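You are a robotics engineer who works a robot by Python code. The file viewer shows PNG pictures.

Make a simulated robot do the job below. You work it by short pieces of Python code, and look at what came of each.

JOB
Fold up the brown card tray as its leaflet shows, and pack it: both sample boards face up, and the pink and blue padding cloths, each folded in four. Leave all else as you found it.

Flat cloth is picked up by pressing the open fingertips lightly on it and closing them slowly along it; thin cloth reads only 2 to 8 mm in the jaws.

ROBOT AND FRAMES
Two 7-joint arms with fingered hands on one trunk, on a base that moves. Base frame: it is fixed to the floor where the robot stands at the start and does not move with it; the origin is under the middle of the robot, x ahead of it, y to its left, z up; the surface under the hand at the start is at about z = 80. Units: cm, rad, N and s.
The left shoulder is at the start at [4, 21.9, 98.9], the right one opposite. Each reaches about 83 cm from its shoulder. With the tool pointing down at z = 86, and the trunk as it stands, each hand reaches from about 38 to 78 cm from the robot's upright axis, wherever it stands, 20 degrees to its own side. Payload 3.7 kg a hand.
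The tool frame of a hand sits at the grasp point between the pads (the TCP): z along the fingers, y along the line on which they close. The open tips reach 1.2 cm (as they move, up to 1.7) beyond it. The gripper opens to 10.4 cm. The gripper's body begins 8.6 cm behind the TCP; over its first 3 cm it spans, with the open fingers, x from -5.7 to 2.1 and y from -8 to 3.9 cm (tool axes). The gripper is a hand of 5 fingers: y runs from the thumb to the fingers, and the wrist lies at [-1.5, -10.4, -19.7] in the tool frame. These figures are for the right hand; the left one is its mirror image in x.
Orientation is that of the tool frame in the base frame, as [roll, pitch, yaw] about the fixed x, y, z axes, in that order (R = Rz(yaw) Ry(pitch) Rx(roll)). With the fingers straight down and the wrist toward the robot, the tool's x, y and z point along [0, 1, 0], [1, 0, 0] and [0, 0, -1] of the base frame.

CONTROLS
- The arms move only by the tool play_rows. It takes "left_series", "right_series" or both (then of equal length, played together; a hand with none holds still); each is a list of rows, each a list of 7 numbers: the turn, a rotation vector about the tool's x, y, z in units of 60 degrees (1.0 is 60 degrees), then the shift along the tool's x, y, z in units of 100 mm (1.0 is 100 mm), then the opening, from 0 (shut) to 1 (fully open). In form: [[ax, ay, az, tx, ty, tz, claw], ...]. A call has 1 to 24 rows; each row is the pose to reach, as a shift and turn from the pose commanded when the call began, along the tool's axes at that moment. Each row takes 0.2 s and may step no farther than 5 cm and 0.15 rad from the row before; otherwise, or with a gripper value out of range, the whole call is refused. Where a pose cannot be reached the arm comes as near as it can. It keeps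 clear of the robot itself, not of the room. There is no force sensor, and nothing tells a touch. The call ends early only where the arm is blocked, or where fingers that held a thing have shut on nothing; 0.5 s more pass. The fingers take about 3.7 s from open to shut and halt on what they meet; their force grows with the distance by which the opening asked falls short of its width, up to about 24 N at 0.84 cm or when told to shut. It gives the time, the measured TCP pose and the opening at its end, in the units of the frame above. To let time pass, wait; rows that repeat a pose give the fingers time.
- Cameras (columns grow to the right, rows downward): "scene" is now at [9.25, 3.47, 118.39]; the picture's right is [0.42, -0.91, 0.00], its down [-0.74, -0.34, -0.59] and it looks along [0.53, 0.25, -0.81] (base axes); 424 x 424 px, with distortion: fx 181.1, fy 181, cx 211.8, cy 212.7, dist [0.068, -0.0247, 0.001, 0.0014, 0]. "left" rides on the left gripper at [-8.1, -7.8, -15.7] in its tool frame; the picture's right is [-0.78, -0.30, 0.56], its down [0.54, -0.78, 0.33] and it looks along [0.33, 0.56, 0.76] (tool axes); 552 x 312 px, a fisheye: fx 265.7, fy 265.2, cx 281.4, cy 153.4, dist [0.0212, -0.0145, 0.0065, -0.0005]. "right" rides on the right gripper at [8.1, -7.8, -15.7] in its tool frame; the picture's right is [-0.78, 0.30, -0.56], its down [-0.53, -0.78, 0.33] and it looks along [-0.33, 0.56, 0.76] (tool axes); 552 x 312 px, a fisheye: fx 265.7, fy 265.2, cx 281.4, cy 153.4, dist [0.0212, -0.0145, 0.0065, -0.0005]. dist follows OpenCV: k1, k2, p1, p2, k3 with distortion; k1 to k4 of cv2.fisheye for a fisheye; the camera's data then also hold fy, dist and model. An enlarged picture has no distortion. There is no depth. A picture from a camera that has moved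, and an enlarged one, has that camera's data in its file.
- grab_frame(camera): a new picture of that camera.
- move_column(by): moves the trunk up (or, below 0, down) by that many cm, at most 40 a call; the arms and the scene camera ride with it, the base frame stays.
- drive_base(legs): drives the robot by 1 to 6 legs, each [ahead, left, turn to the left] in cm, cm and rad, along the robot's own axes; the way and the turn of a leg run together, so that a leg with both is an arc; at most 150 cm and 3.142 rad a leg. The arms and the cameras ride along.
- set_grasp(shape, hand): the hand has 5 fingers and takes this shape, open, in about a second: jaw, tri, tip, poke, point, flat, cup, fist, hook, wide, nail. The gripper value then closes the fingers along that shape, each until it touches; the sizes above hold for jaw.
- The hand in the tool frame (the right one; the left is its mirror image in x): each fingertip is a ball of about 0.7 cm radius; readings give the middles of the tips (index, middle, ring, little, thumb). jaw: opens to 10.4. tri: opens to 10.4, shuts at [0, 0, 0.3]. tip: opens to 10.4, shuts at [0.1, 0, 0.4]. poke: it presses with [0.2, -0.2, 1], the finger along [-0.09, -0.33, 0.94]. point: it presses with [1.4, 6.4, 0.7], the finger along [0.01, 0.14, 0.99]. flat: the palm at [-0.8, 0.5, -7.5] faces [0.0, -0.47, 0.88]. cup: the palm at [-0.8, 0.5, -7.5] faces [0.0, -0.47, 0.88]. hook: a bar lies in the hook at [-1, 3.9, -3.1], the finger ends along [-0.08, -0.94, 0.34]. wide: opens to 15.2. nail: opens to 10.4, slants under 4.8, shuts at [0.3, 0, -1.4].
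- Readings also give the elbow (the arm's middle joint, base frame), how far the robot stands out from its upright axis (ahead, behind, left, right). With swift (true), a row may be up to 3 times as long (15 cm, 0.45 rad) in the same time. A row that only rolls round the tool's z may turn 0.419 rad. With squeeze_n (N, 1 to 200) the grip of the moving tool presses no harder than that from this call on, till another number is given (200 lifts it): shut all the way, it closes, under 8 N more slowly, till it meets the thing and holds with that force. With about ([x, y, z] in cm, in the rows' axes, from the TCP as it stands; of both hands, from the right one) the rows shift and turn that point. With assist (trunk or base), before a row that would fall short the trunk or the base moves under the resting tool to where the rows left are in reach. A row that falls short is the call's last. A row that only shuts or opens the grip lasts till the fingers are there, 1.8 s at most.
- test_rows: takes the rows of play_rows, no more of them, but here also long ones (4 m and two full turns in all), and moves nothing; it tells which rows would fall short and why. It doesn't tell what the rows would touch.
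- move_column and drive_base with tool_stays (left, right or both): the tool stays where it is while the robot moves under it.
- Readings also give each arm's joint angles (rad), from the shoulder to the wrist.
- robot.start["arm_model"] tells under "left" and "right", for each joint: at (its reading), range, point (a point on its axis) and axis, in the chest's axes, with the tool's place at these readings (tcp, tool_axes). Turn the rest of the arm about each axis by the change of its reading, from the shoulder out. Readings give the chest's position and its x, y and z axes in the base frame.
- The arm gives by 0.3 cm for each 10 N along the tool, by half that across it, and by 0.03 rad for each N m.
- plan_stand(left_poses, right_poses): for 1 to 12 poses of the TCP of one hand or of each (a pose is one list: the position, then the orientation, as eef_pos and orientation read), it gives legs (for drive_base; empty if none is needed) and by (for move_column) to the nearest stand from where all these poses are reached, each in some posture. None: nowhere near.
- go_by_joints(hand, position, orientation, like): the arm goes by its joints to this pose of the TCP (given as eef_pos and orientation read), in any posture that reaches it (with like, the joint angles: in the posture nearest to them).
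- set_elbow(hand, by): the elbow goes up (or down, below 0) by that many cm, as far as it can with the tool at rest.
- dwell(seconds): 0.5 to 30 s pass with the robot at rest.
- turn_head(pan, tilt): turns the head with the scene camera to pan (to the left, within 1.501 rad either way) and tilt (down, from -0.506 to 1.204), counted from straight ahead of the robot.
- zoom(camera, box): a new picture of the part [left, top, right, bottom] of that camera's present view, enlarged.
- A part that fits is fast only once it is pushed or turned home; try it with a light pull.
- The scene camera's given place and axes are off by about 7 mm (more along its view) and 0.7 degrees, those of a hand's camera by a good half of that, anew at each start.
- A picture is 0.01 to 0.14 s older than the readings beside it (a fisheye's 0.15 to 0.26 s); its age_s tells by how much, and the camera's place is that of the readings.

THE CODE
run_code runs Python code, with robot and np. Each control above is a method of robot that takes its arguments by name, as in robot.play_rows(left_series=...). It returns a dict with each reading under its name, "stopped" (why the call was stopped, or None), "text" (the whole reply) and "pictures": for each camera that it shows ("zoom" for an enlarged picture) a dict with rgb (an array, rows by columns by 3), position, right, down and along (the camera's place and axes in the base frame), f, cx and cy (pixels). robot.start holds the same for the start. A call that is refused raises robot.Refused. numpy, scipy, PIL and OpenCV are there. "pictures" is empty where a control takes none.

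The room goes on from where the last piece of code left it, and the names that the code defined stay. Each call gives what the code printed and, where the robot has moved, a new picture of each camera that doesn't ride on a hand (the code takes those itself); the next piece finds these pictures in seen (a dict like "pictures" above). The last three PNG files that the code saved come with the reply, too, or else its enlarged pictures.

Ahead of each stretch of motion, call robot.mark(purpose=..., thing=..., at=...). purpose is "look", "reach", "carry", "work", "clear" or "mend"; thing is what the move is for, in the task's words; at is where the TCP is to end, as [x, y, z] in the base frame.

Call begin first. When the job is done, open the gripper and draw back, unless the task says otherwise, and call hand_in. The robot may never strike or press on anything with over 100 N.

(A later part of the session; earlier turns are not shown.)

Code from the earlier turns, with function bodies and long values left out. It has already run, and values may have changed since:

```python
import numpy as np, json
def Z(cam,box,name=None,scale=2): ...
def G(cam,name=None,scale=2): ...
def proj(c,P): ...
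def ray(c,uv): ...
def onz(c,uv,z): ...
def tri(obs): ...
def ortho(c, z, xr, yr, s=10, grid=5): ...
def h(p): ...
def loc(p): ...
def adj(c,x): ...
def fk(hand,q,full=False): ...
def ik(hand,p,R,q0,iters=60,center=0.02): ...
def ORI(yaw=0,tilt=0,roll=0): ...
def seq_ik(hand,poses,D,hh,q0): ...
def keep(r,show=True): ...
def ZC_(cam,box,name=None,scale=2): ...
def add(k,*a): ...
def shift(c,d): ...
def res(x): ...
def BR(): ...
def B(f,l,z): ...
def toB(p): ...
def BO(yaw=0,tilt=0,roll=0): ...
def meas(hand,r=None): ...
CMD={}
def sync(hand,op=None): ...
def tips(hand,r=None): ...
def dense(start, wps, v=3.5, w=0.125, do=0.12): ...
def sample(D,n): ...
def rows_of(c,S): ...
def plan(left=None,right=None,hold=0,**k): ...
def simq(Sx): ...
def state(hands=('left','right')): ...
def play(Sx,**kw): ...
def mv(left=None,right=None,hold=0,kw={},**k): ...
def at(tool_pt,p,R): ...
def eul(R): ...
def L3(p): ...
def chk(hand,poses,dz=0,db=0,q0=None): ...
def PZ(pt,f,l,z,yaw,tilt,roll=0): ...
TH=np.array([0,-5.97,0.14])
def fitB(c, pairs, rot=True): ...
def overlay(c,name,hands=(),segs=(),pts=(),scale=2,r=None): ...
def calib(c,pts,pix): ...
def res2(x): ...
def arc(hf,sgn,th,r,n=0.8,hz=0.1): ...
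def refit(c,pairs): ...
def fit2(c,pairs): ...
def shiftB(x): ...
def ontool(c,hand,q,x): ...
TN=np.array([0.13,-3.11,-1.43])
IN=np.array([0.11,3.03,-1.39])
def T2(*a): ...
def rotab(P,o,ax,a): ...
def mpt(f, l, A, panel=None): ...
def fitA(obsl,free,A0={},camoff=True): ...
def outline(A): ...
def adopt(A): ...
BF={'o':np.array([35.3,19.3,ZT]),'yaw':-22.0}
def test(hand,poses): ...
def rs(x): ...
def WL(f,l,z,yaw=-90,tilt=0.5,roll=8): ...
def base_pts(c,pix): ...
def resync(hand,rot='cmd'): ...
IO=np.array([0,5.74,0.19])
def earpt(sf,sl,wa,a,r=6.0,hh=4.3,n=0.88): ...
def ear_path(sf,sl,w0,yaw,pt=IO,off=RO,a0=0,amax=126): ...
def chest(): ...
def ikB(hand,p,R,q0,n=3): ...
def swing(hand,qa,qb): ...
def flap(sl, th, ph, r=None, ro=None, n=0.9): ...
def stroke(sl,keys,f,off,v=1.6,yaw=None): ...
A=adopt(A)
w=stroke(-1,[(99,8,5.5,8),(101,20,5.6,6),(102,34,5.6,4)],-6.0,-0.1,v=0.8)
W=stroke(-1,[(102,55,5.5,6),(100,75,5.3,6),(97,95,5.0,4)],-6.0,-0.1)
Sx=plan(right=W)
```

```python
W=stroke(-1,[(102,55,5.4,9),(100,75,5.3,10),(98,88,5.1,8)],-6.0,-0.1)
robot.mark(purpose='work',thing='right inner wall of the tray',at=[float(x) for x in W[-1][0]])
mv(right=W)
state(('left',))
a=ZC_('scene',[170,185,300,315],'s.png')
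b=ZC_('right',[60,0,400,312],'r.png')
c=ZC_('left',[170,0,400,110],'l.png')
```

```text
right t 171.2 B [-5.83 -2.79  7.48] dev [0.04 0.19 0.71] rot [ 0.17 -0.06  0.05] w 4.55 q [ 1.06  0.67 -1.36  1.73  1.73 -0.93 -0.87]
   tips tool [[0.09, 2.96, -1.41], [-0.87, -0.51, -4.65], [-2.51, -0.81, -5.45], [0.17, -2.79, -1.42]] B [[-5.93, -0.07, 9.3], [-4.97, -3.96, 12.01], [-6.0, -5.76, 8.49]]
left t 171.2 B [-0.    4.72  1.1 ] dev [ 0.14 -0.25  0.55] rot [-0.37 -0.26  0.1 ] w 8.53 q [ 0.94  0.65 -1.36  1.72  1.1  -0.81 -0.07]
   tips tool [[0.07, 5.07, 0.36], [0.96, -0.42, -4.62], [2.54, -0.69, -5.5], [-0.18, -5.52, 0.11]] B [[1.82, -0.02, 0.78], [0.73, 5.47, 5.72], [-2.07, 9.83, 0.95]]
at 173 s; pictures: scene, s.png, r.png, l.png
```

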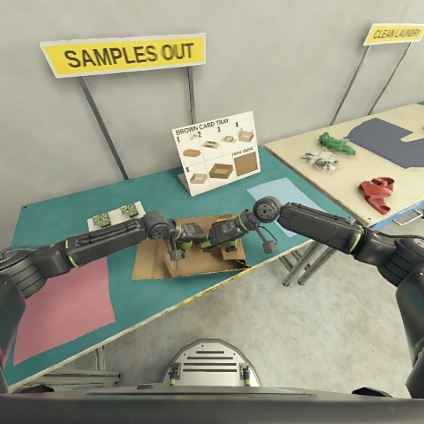

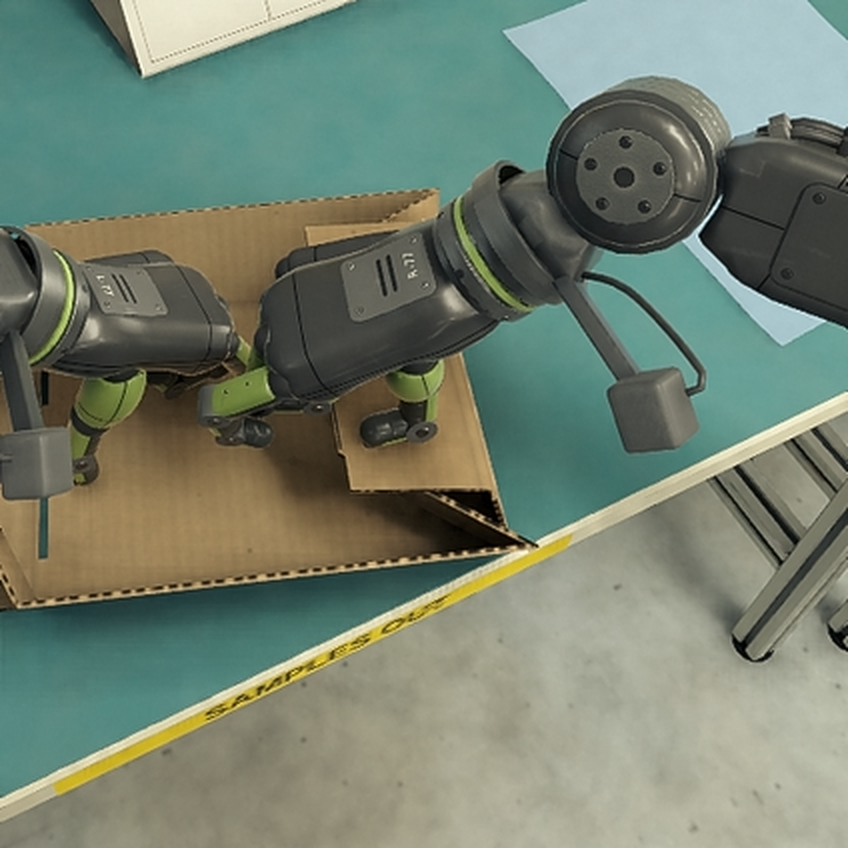

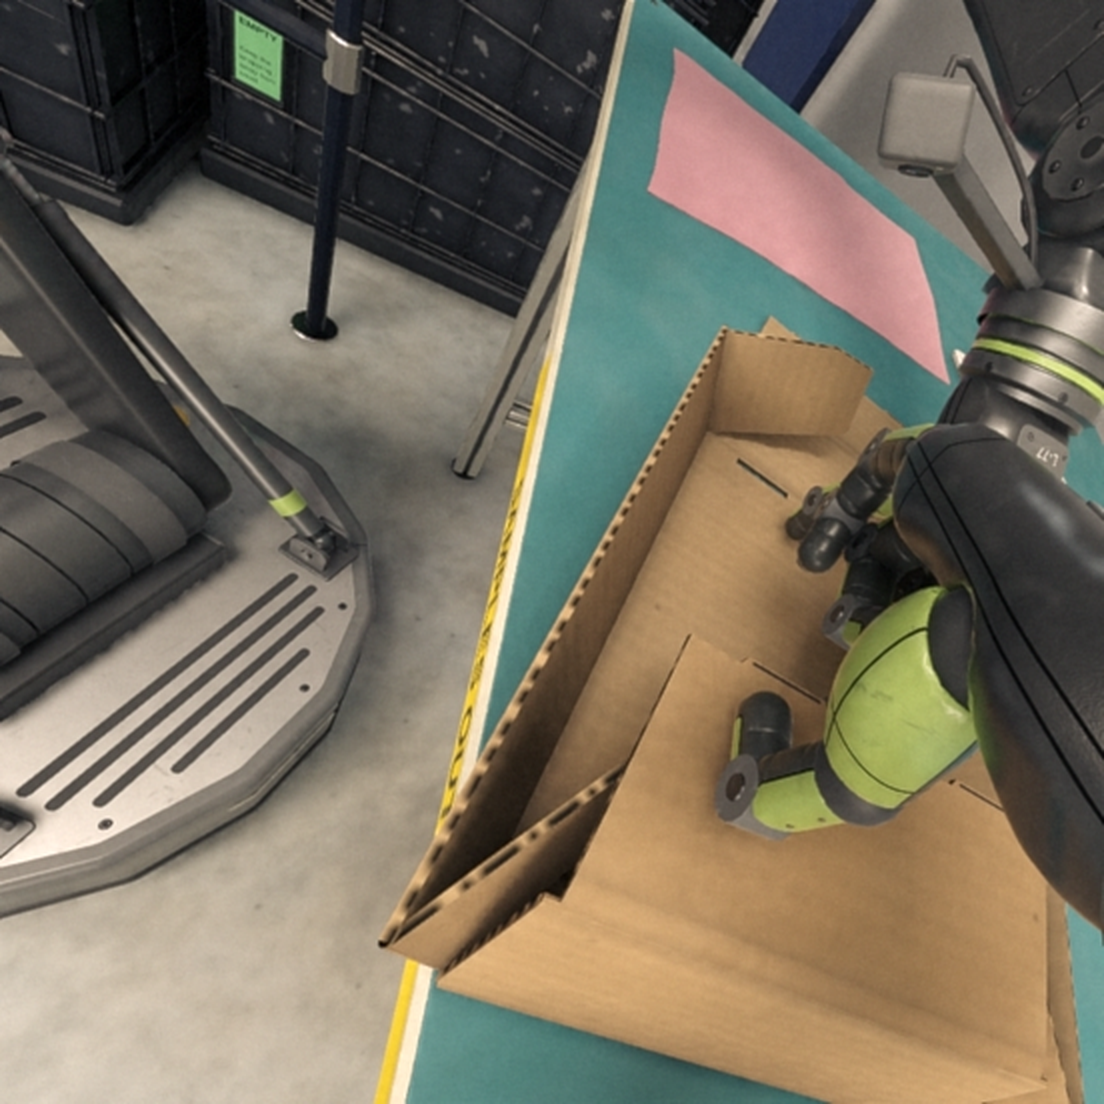

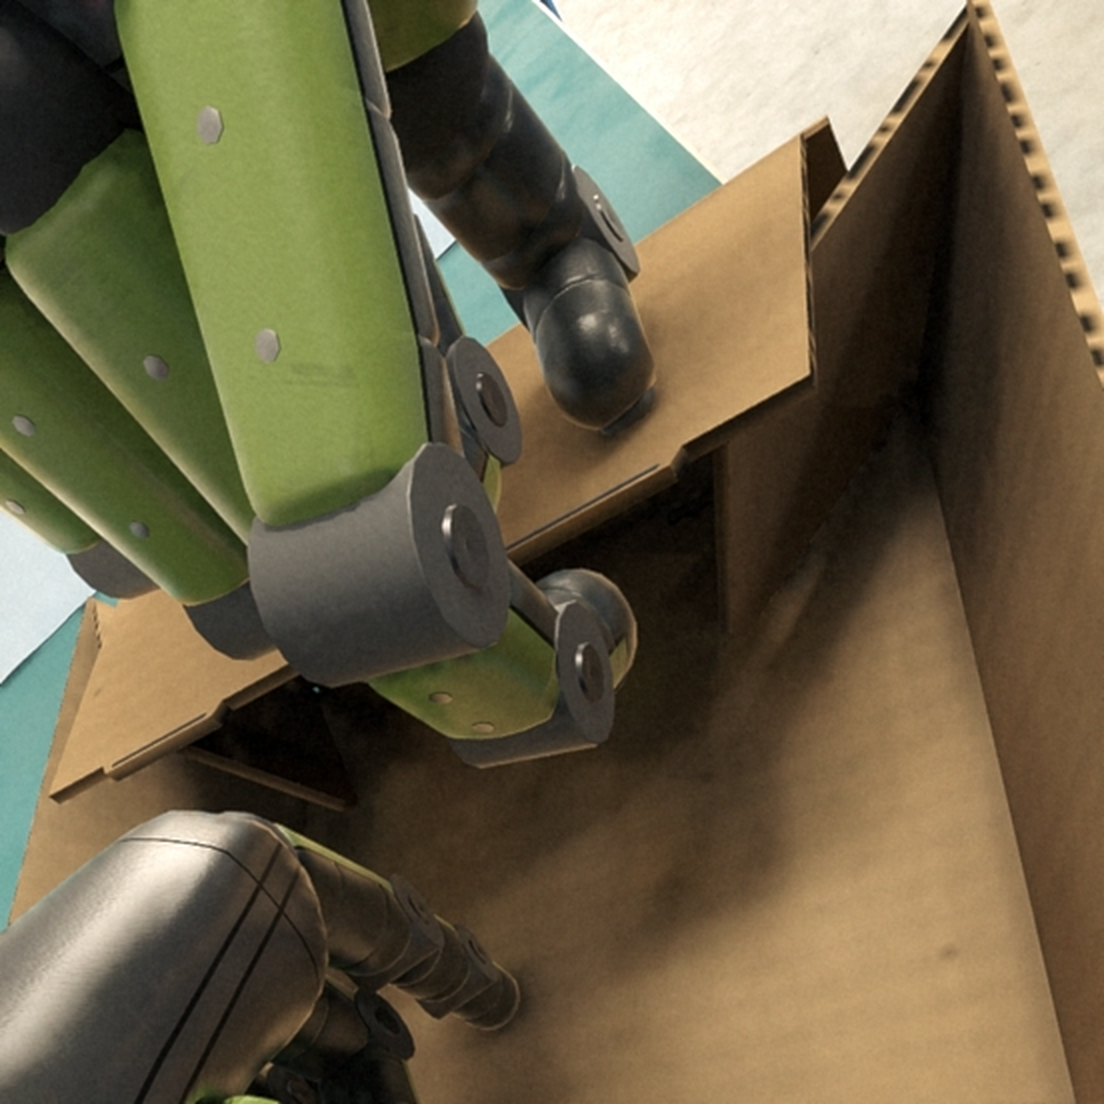

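```python
obs=[((-15.65,-12.55,'wall'),a,(536,545)),((-15.65,12.55,'wall'),a,(20,606)),((15.65,-12.55,'wall'),a,(438,190)),
((-8.3,-26.83,'end'),a,(349,490)),((8.3,-26.83,'end'),a,(305,227)),((-9.05,-19.69,'end'),a,(497,490)),
((-15.65,-12.55,'wall'),b,(383,943)),((-15.65,12.55,'wall'),b,(723,328)),((-8.3,-26.83,'end'),b,(688,635)),((-9.05,-12.81,'end'),b,(440,985)),((-9.05,-19.69,'end'),b,(540,895)),((-9,12.55,'base'),b,(708,432)),
((-15.65,-12.55,'wall'),c,(972,5)),((-8.3,-26.83,'end'),c,(810,375)),((8.3,-26.83,'end'),c,(52,795)),((-9.05,-19.69,'end'),c,(828,120)),
((-9.65,-20.95,'ear'),c,(725,630)),((9.65,-20.95,'ear'),c,(355,795)),((-9,-12.55,'base'),c,(925,395))]
A=fitA(obs,['f','l','yaw','wN','wF','oR','iR','eRN','eRF'],dict(wN=70,wF=70,oR=100,iR=80,eRN=125,eRF=125,eLN=63,eLF=63))
overlay(a,'s.png',('right',),outline(A)); overlay(b,'r.png',('right',),outline(A)); overlay(c,'l.png',('right',),outline(A))
```

```text
{'wN': 67.92, 'wF': 66.69, 'oR': 105.37, 'iR': 68.65, 'eRN': 145.02, 'eRF': 144.37, 'eLN': 63.0, 'eLF': 63.0, 'f': -0.1, 'l': 0.03, 'yaw': -0.02} rms 2.14 off [[-0.12, -0.08, -0.22], [-0.01, -0.01, -0.24], [0.15, 0.1, -0.72]]
at 173 s; pictures: s.png, r.png, l.png
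```

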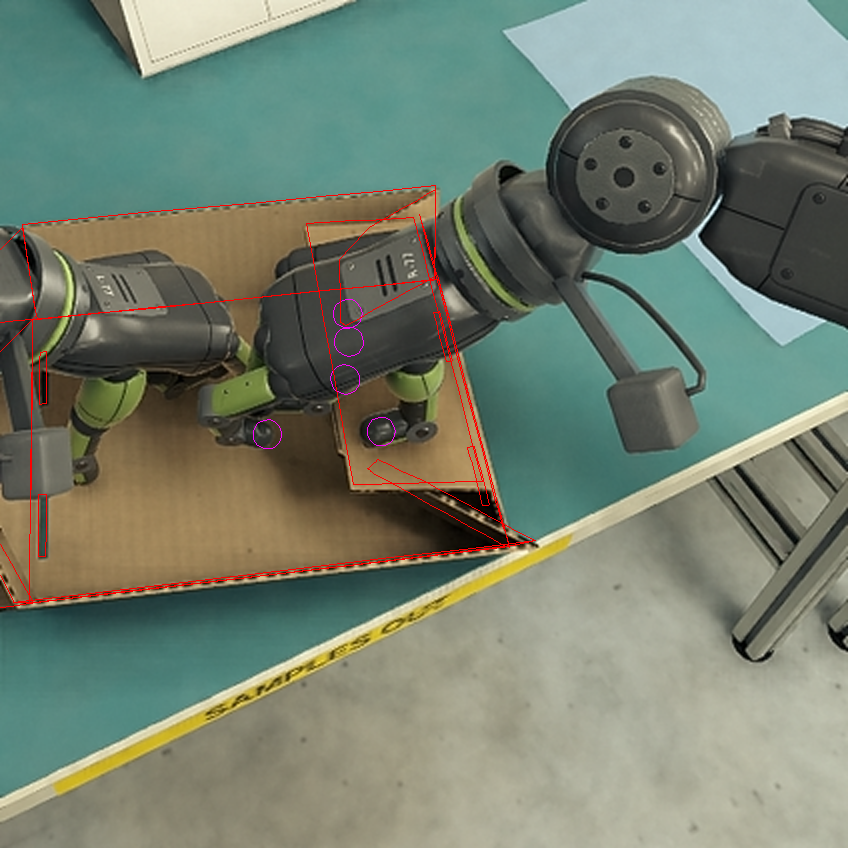

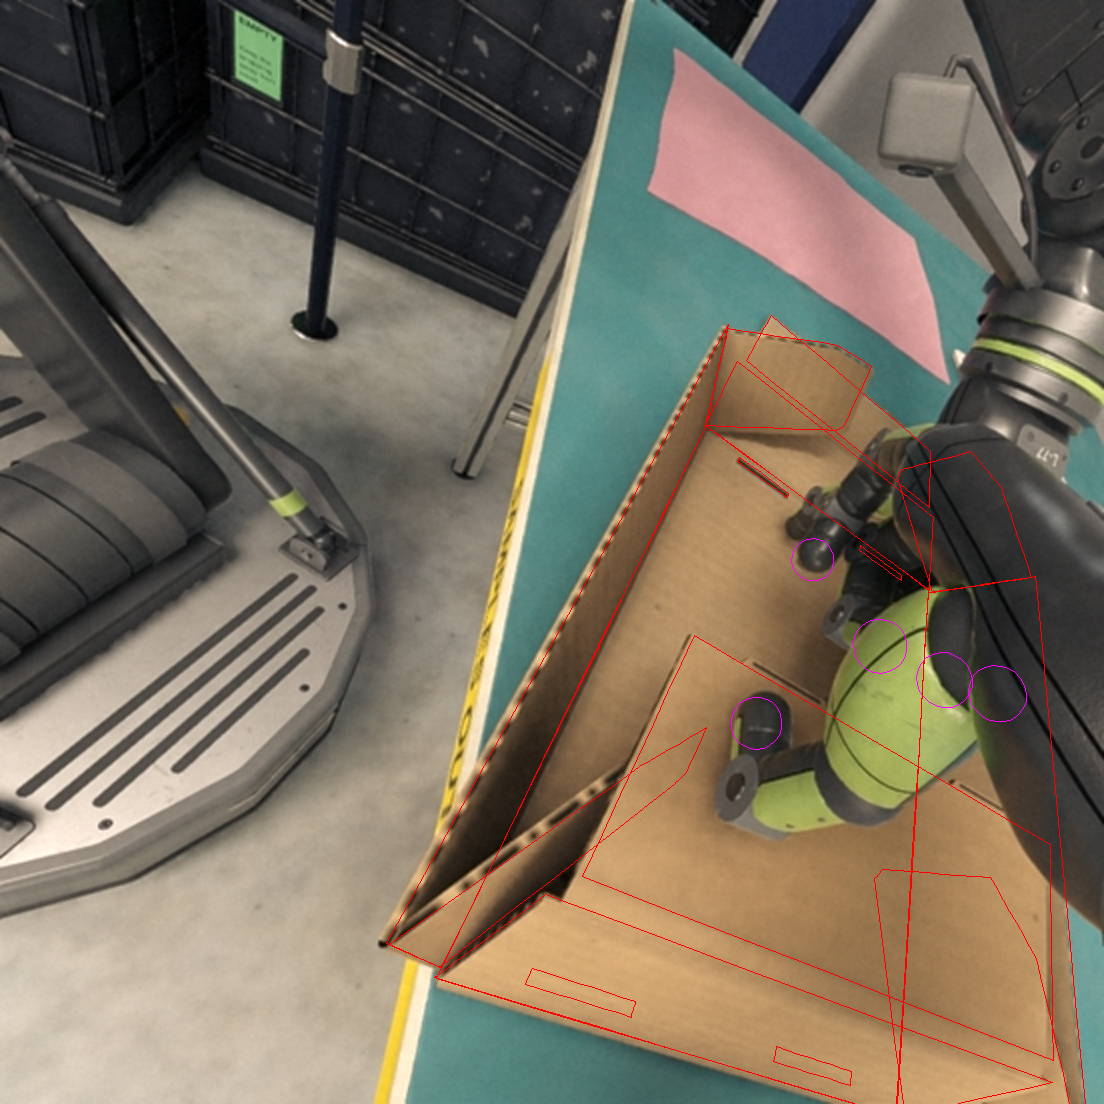

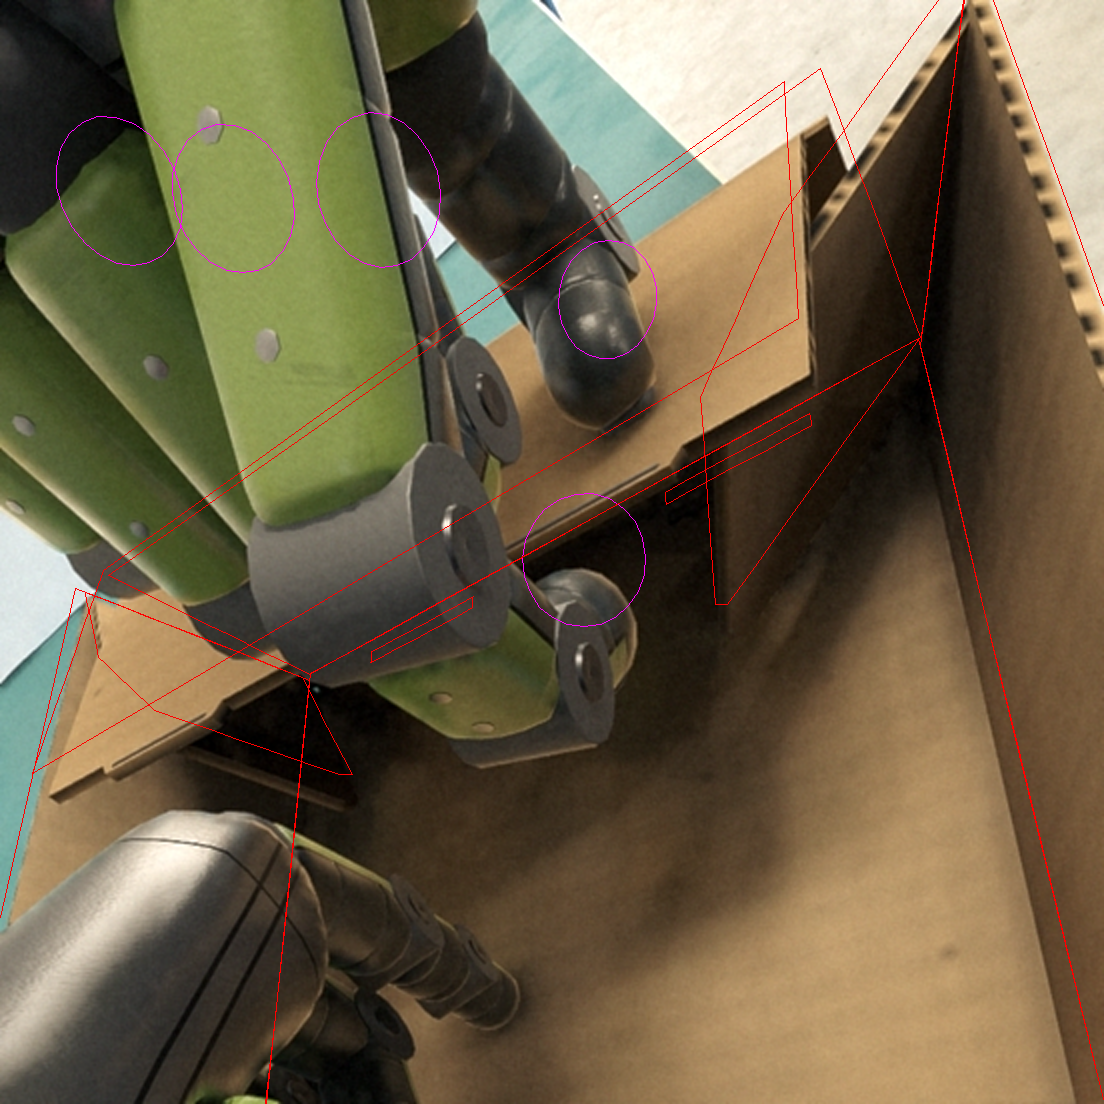

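```python
W=stroke(-1,[(99,68,5.4,8),(91,68,5.5,6),(86,70,5.5,4)],-6.0,-0.1,v=1.2)
print([toB(w[0]+w[1]@TN).round(2) for w in W])
robot.mark(purpose='mend',thing='right end wall and ears of the tray',at=[float(x) for x in W[-1][0]])
mv(right=W)
a=ZC_('scene',[170,185,300,315],'s.png')
b=ZC_('right',[60,0,400,312],'r.png')
c=ZC_('left',[170,0,400,110],'l.png')
```

```text
[array([-6.  , -6.32,  9.54]), array([-6.  , -7.59, 10.4 ]), array([-6.  , -8.39, 10.66])]
right t 175.1 B [-5.82 -5.21  9.53] dev [ 0.05 -0.02  0.08] rot [ 0.1  -0.11  0.16] w 4.67 q [ 1.12  0.71 -1.35  1.78  1.72 -1.01 -0.81]
   tips tool [[0.09, 2.96, -1.41], [-0.87, -0.51, -4.65], [-2.51, -0.81, -5.45], [0.15, -3.06, -1.52]] B [[-5.92, -2.36, 11.15], [-4.95, -6.05, 14.13], [-5.96, -8.37, 10.83]]
at 177 s; pictures: scene, s.png, r.png, l.png
```

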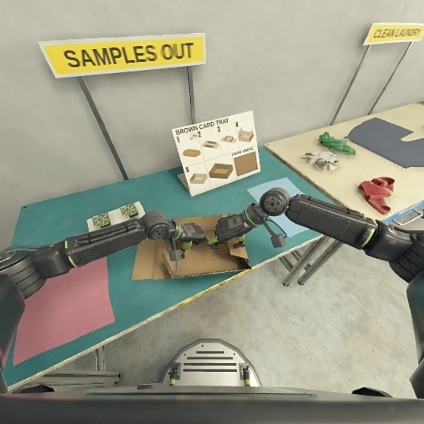

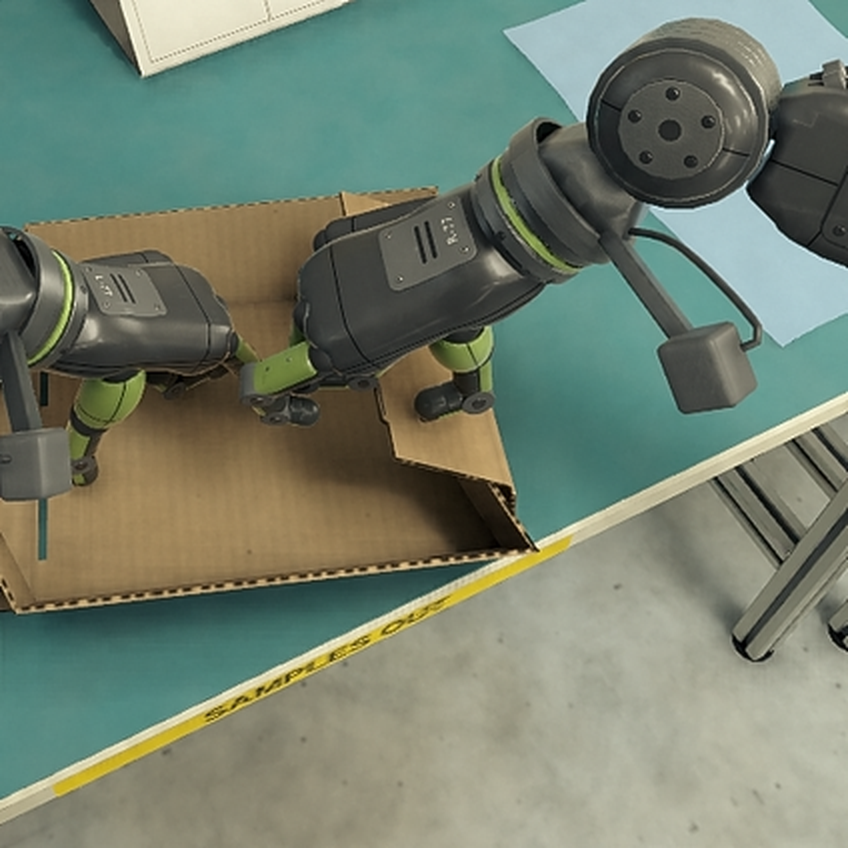

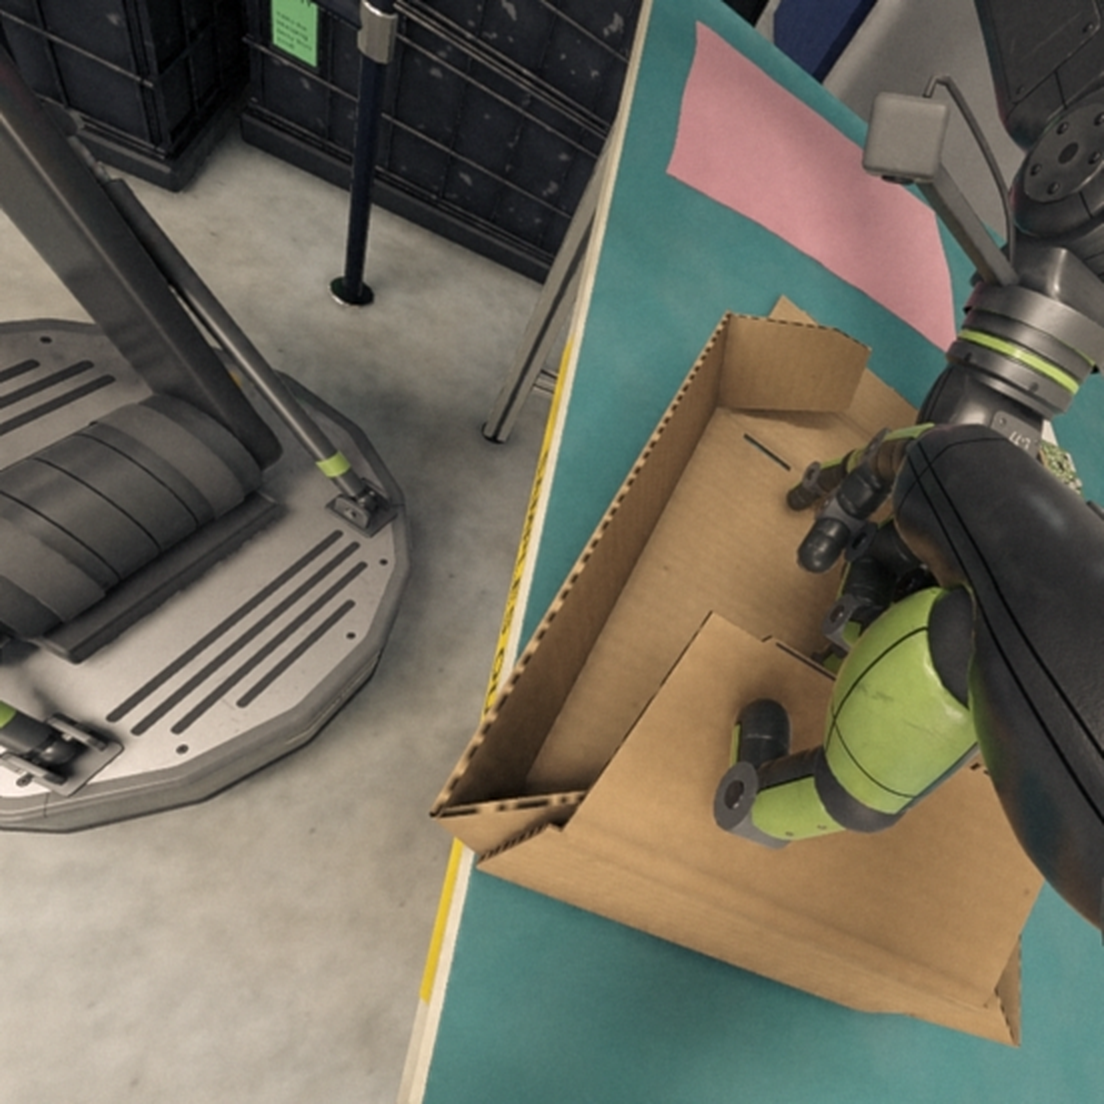

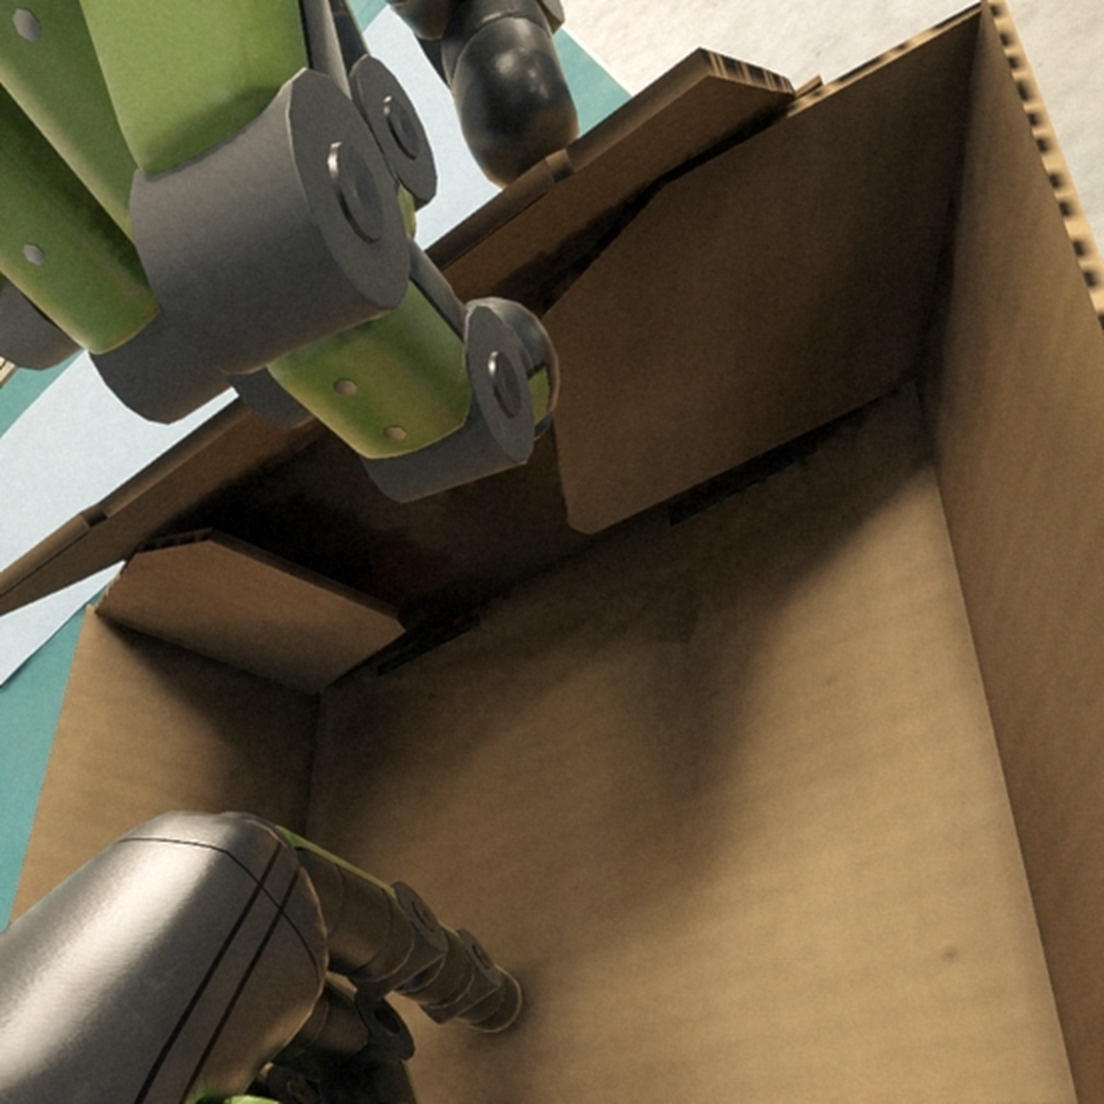

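```python
obs=[((-15.65,-12.55,'wall'),a,(536,550)),((-15.65,12.55,'wall'),a,(17,610)),((15.65,-12.55,'wall'),a,(437,188)),
((-8.3,-26.83,'end'),a,(394,458)),((8.3,-26.83,'end'),a,(342,193)),((-9.05,-19.69,'end'),a,(514,493)),
((-15.65,-12.55,'wall'),b,(432,815)),((-15.65,12.55,'wall'),b,(727,314)),((-8.3,-26.83,'end'),b,(712,612)),((-9.05,-12.81,'end'),b,(478,866)),((-9.05,-19.69,'end'),b,(546,825)),((-9,12.55,'base'),b,(716,405)),
((-15.65,-12.55,'wall'),c,(985,3)),((-8.3,-26.83,'end'),c,(700,50)),((-9.05,-19.69,'end'),c,(818,78)),
((-9.65,-20.95,'ear'),c,(570,525)),((9.65,-20.95,'ear'),c,(400,615)),((13.9,-20.95,'ear'),c,(210,532)),((15.05,-18.45,'ear'),c,(135,550)),((-15.05,-18.45,'ear'),c,(662,185)),((-9,-12.55,'base'),c,(918,380)),((9,-12.55,'base'),c,(320,692))]
A=fitA(obs,['f','l','yaw','wN','wF','oR','iR','eRN','eRF'],dict(wN=70,wF=70,oR=100,iR=80,eRN=125,eRF=125,eLN=63,eLF=63))
print([toB(mpt(*m,A,'ear')).round(2) for m in [(-15.05,-18.45),(-13.9,-20.95),(15.05,-18.45),(13.9,-20.95)]])
print([toB(mpt(0,-L_,A,'end')).round(2) for L_ in (19.69,20.36,26.83)])
overlay(b,'r.png',('right',),outline(A)); overlay(c,'l.png',('right',),outline(A))
```

```text
{'wN': 66.34, 'wF': 64.26, 'oR': 97.96, 'iR': 50.1, 'eRN': 114.32, 'eRF': 114.09, 'eLN': 63.0, 'eLF': 63.0, 'f': -0.08, 'l': 0.02, 'yaw': 0.02} rms 1.86 off [[-0.08, -0.07, -0.36], [-0.01, -0.1, -0.15], [0.1, 0.21, -0.58]]
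[array([ -6.58, -10.1 ,   7.86]), array([-4.03, -9.07,  7.72]), array([  6.7 , -10.12,   7.95]), array([ 4.14, -9.1 ,  7.9 ])]
[array([ -0.08, -11.82,   6.98]), array([ -0.08, -11.46,   7.54]), array([-0.08, -5.97, 10.97])]
at 177 s; pictures: r.png, l.png
```

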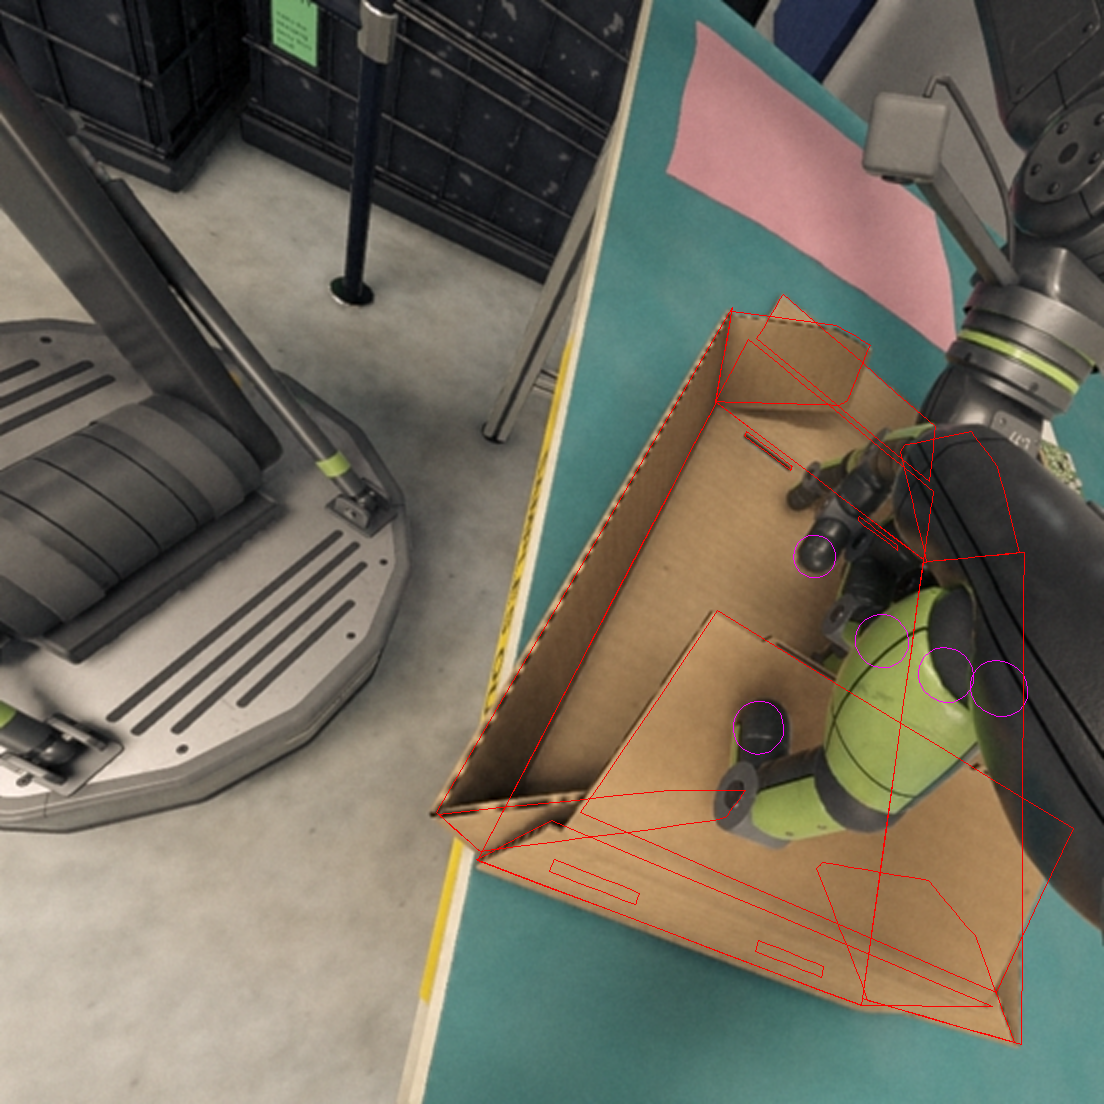

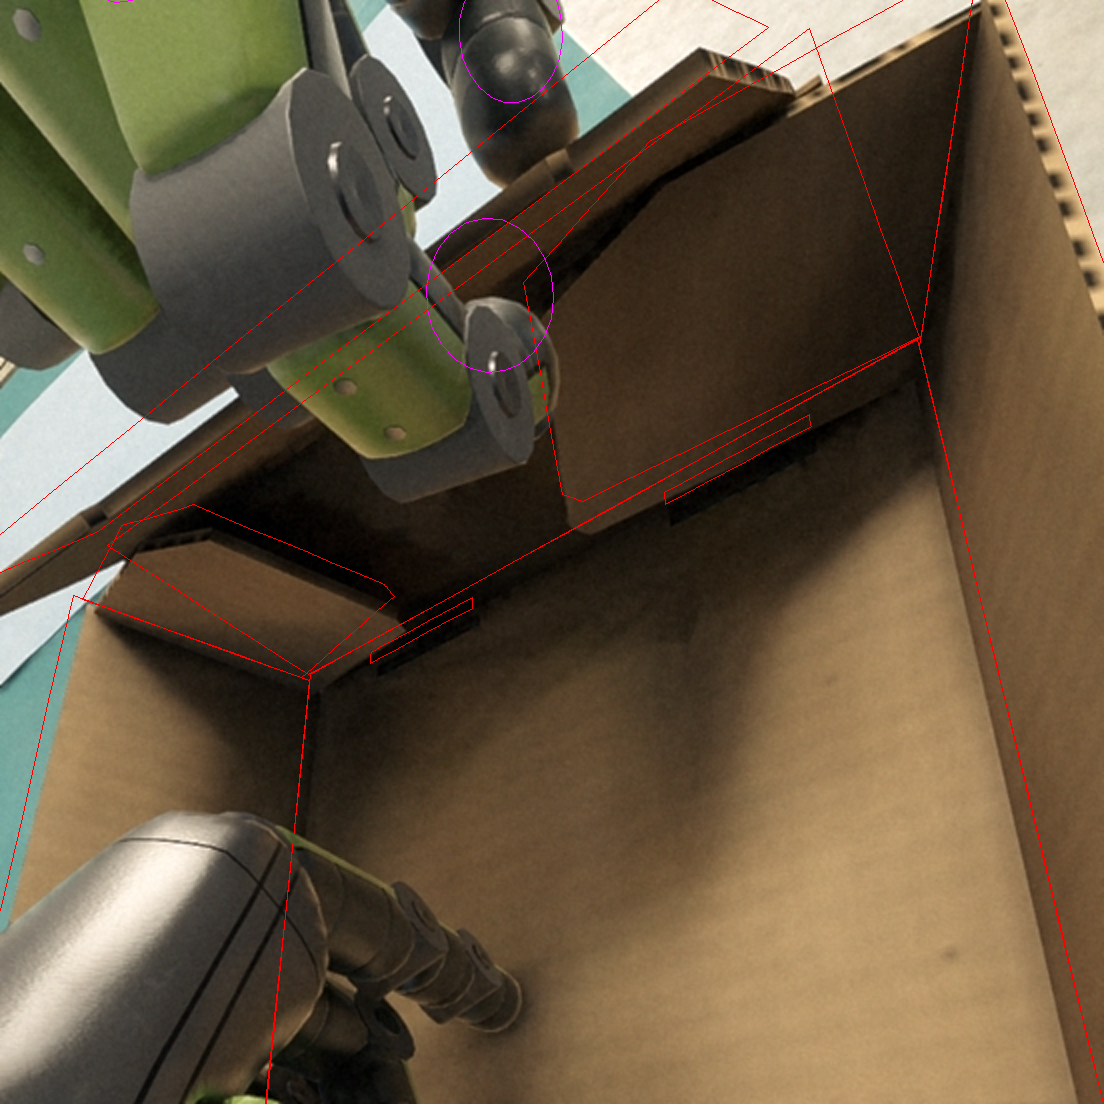

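```python
def TP(op):
    s=(op-0.45)/0.55; return TN+(TH-TN)*s
W=[]
for op,(l,z),tl in [(0.55,(-7.9,11.15),7),(0.7,(-7.4,11.45),11),(0.85,(-7.3,11.45),15),(1.0,(-7.3,11.4),18)]:
    W.append((*PZ(TP(op),-6.0,l,z,90,tl),op))
print(flap(-1,97,48,5.5),flap(-1,98,50,4.3))
Sx=plan(right=W,do=0.055); simq(Sx)
robot.mark(purpose='work',thing='right inner wall of the tray',at=[float(x) for x in W[-1][0]])
play(Sx); state(('right',))
a=ZC_('scene',[170,185,300,315],'s.png')
b=ZC_('right',[60,0,400,312],'r.png')
c=ZC_('left',[170,0,400,110],'l.png')
```

```text
[-7.64 11.46] [-8.32 10.58]
right 10 min margin 0.70 at 9 [ 0.94  0.67 -1.1   1.78  1.81 -1.02 -0.89]
right t 180.2 B [-5.96 -1.75 13.43] dev [ 0.04 -0.08  0.05] rot [-0.2  -0.    0.16] w 9.28 q [ 1.06  0.71 -1.25  1.79  1.9  -0.93 -0.92]
   tips tool [[0.0, 5.38, 0.44], [-0.87, -0.51, -4.65], [-2.51, -0.81, -5.45], [0.27, -5.81, 0.17]] B [[-5.98, 3.51, 14.66], [-5.09, -3.65, 17.7], [-6.22, -7.23, 11.49]]
at 182 s; pictures: scene, s.png, r.png, l.png
```

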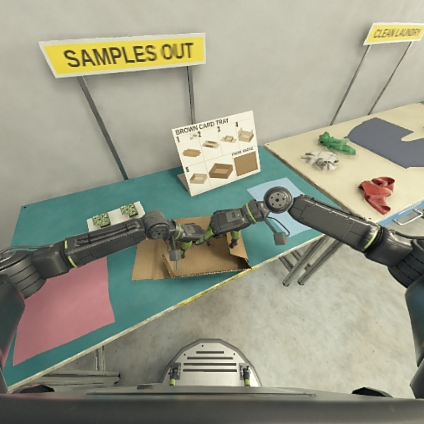

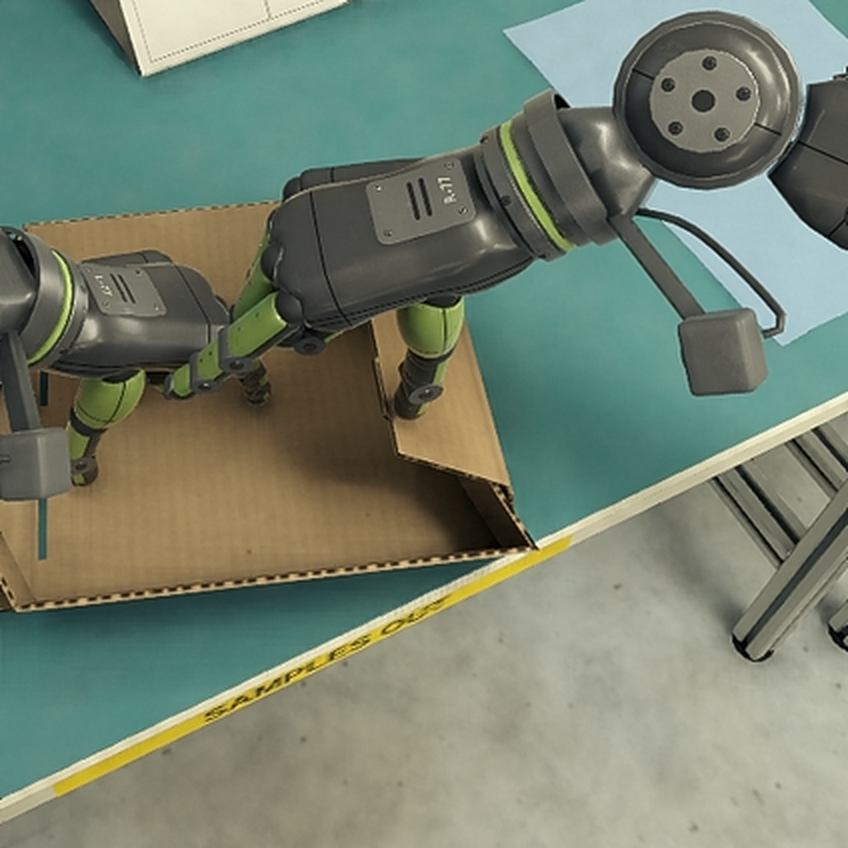

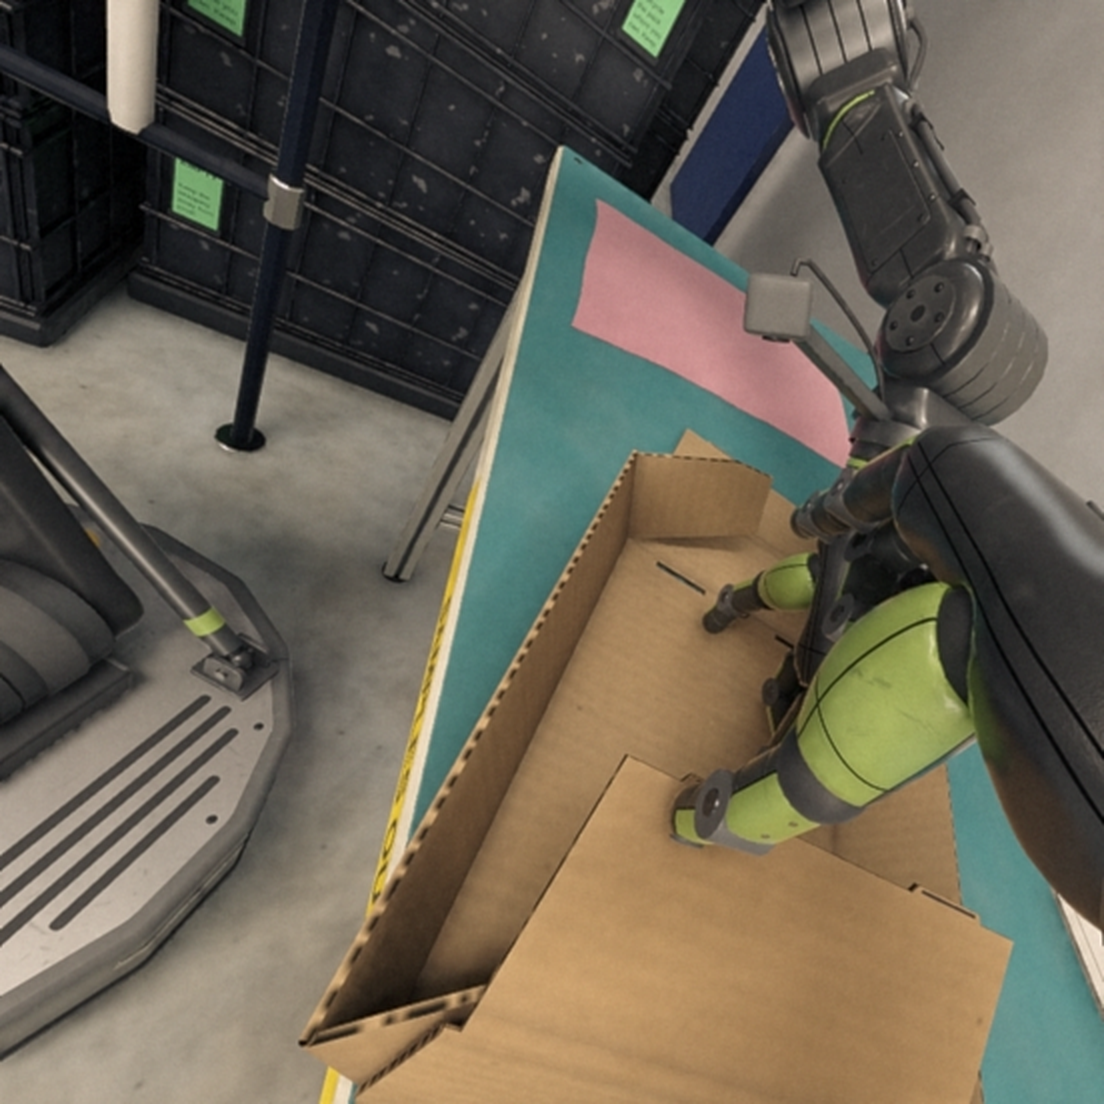

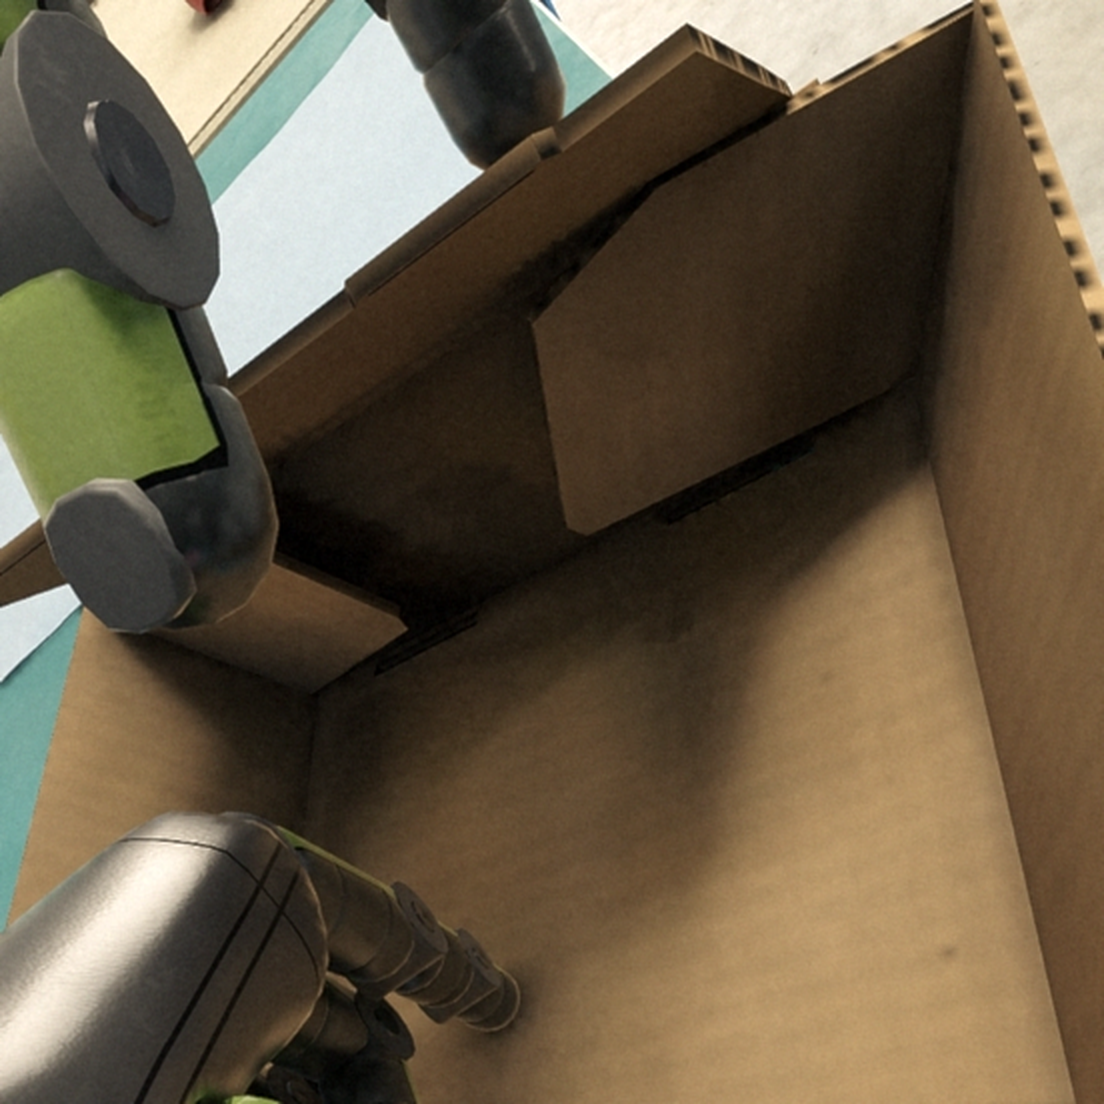

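```python
def stroke2(sl,keys,f,off,v=1.0,pt=None,op=1.0,n=0.9):
    W=[]
    for th,ph,r_,tl in keys:
        l,z=flap(sl,th,ph,r_,n=n); W.append((*PZ(TH if pt is None else pt,f,l+off,z,-90*sl,tl),op,v))
    return W
W=stroke2(-1,[(93,55,5.7,18),(87,64,5.7,18),(84,74,5.7,18)],-6.0,0.0,v=0.7)
print([toB(w[0]+w[1]@TH).round(2) for w in W])
mv(right=W)
a=ZC_('scene',[170,185,300,315],'s.png')
b=ZC_('right',[60,0,400,312],'r.png')
c=ZC_('left',[170,0,400,110],'l.png')
```

```text
[array([-6.  , -7.75, 11.39]), array([-6.  , -8.3 , 11.17]), array([-6.  , -8.24, 10.55])]
right t 185.5 B [-5.96 -2.65 12.7 ] dev [ 0.04 -0.05  0.17] rot [-0.32 -0.    0.1 ] w 8.79 q [ 1.04  0.73 -1.25  1.78  1.91 -0.93 -0.95]
   tips tool [[0.0, 5.38, 0.44], [-0.87, -0.51, -4.65], [-2.51, -0.81, -5.45], [0.09, -5.45, -0.02]] B [[-5.97, 2.61, 13.91], [-5.08, -4.55, 16.98], [-6.04, -7.85, 11.06]]
at 188 s; pictures: scene, s.png, r.png, l.png
```

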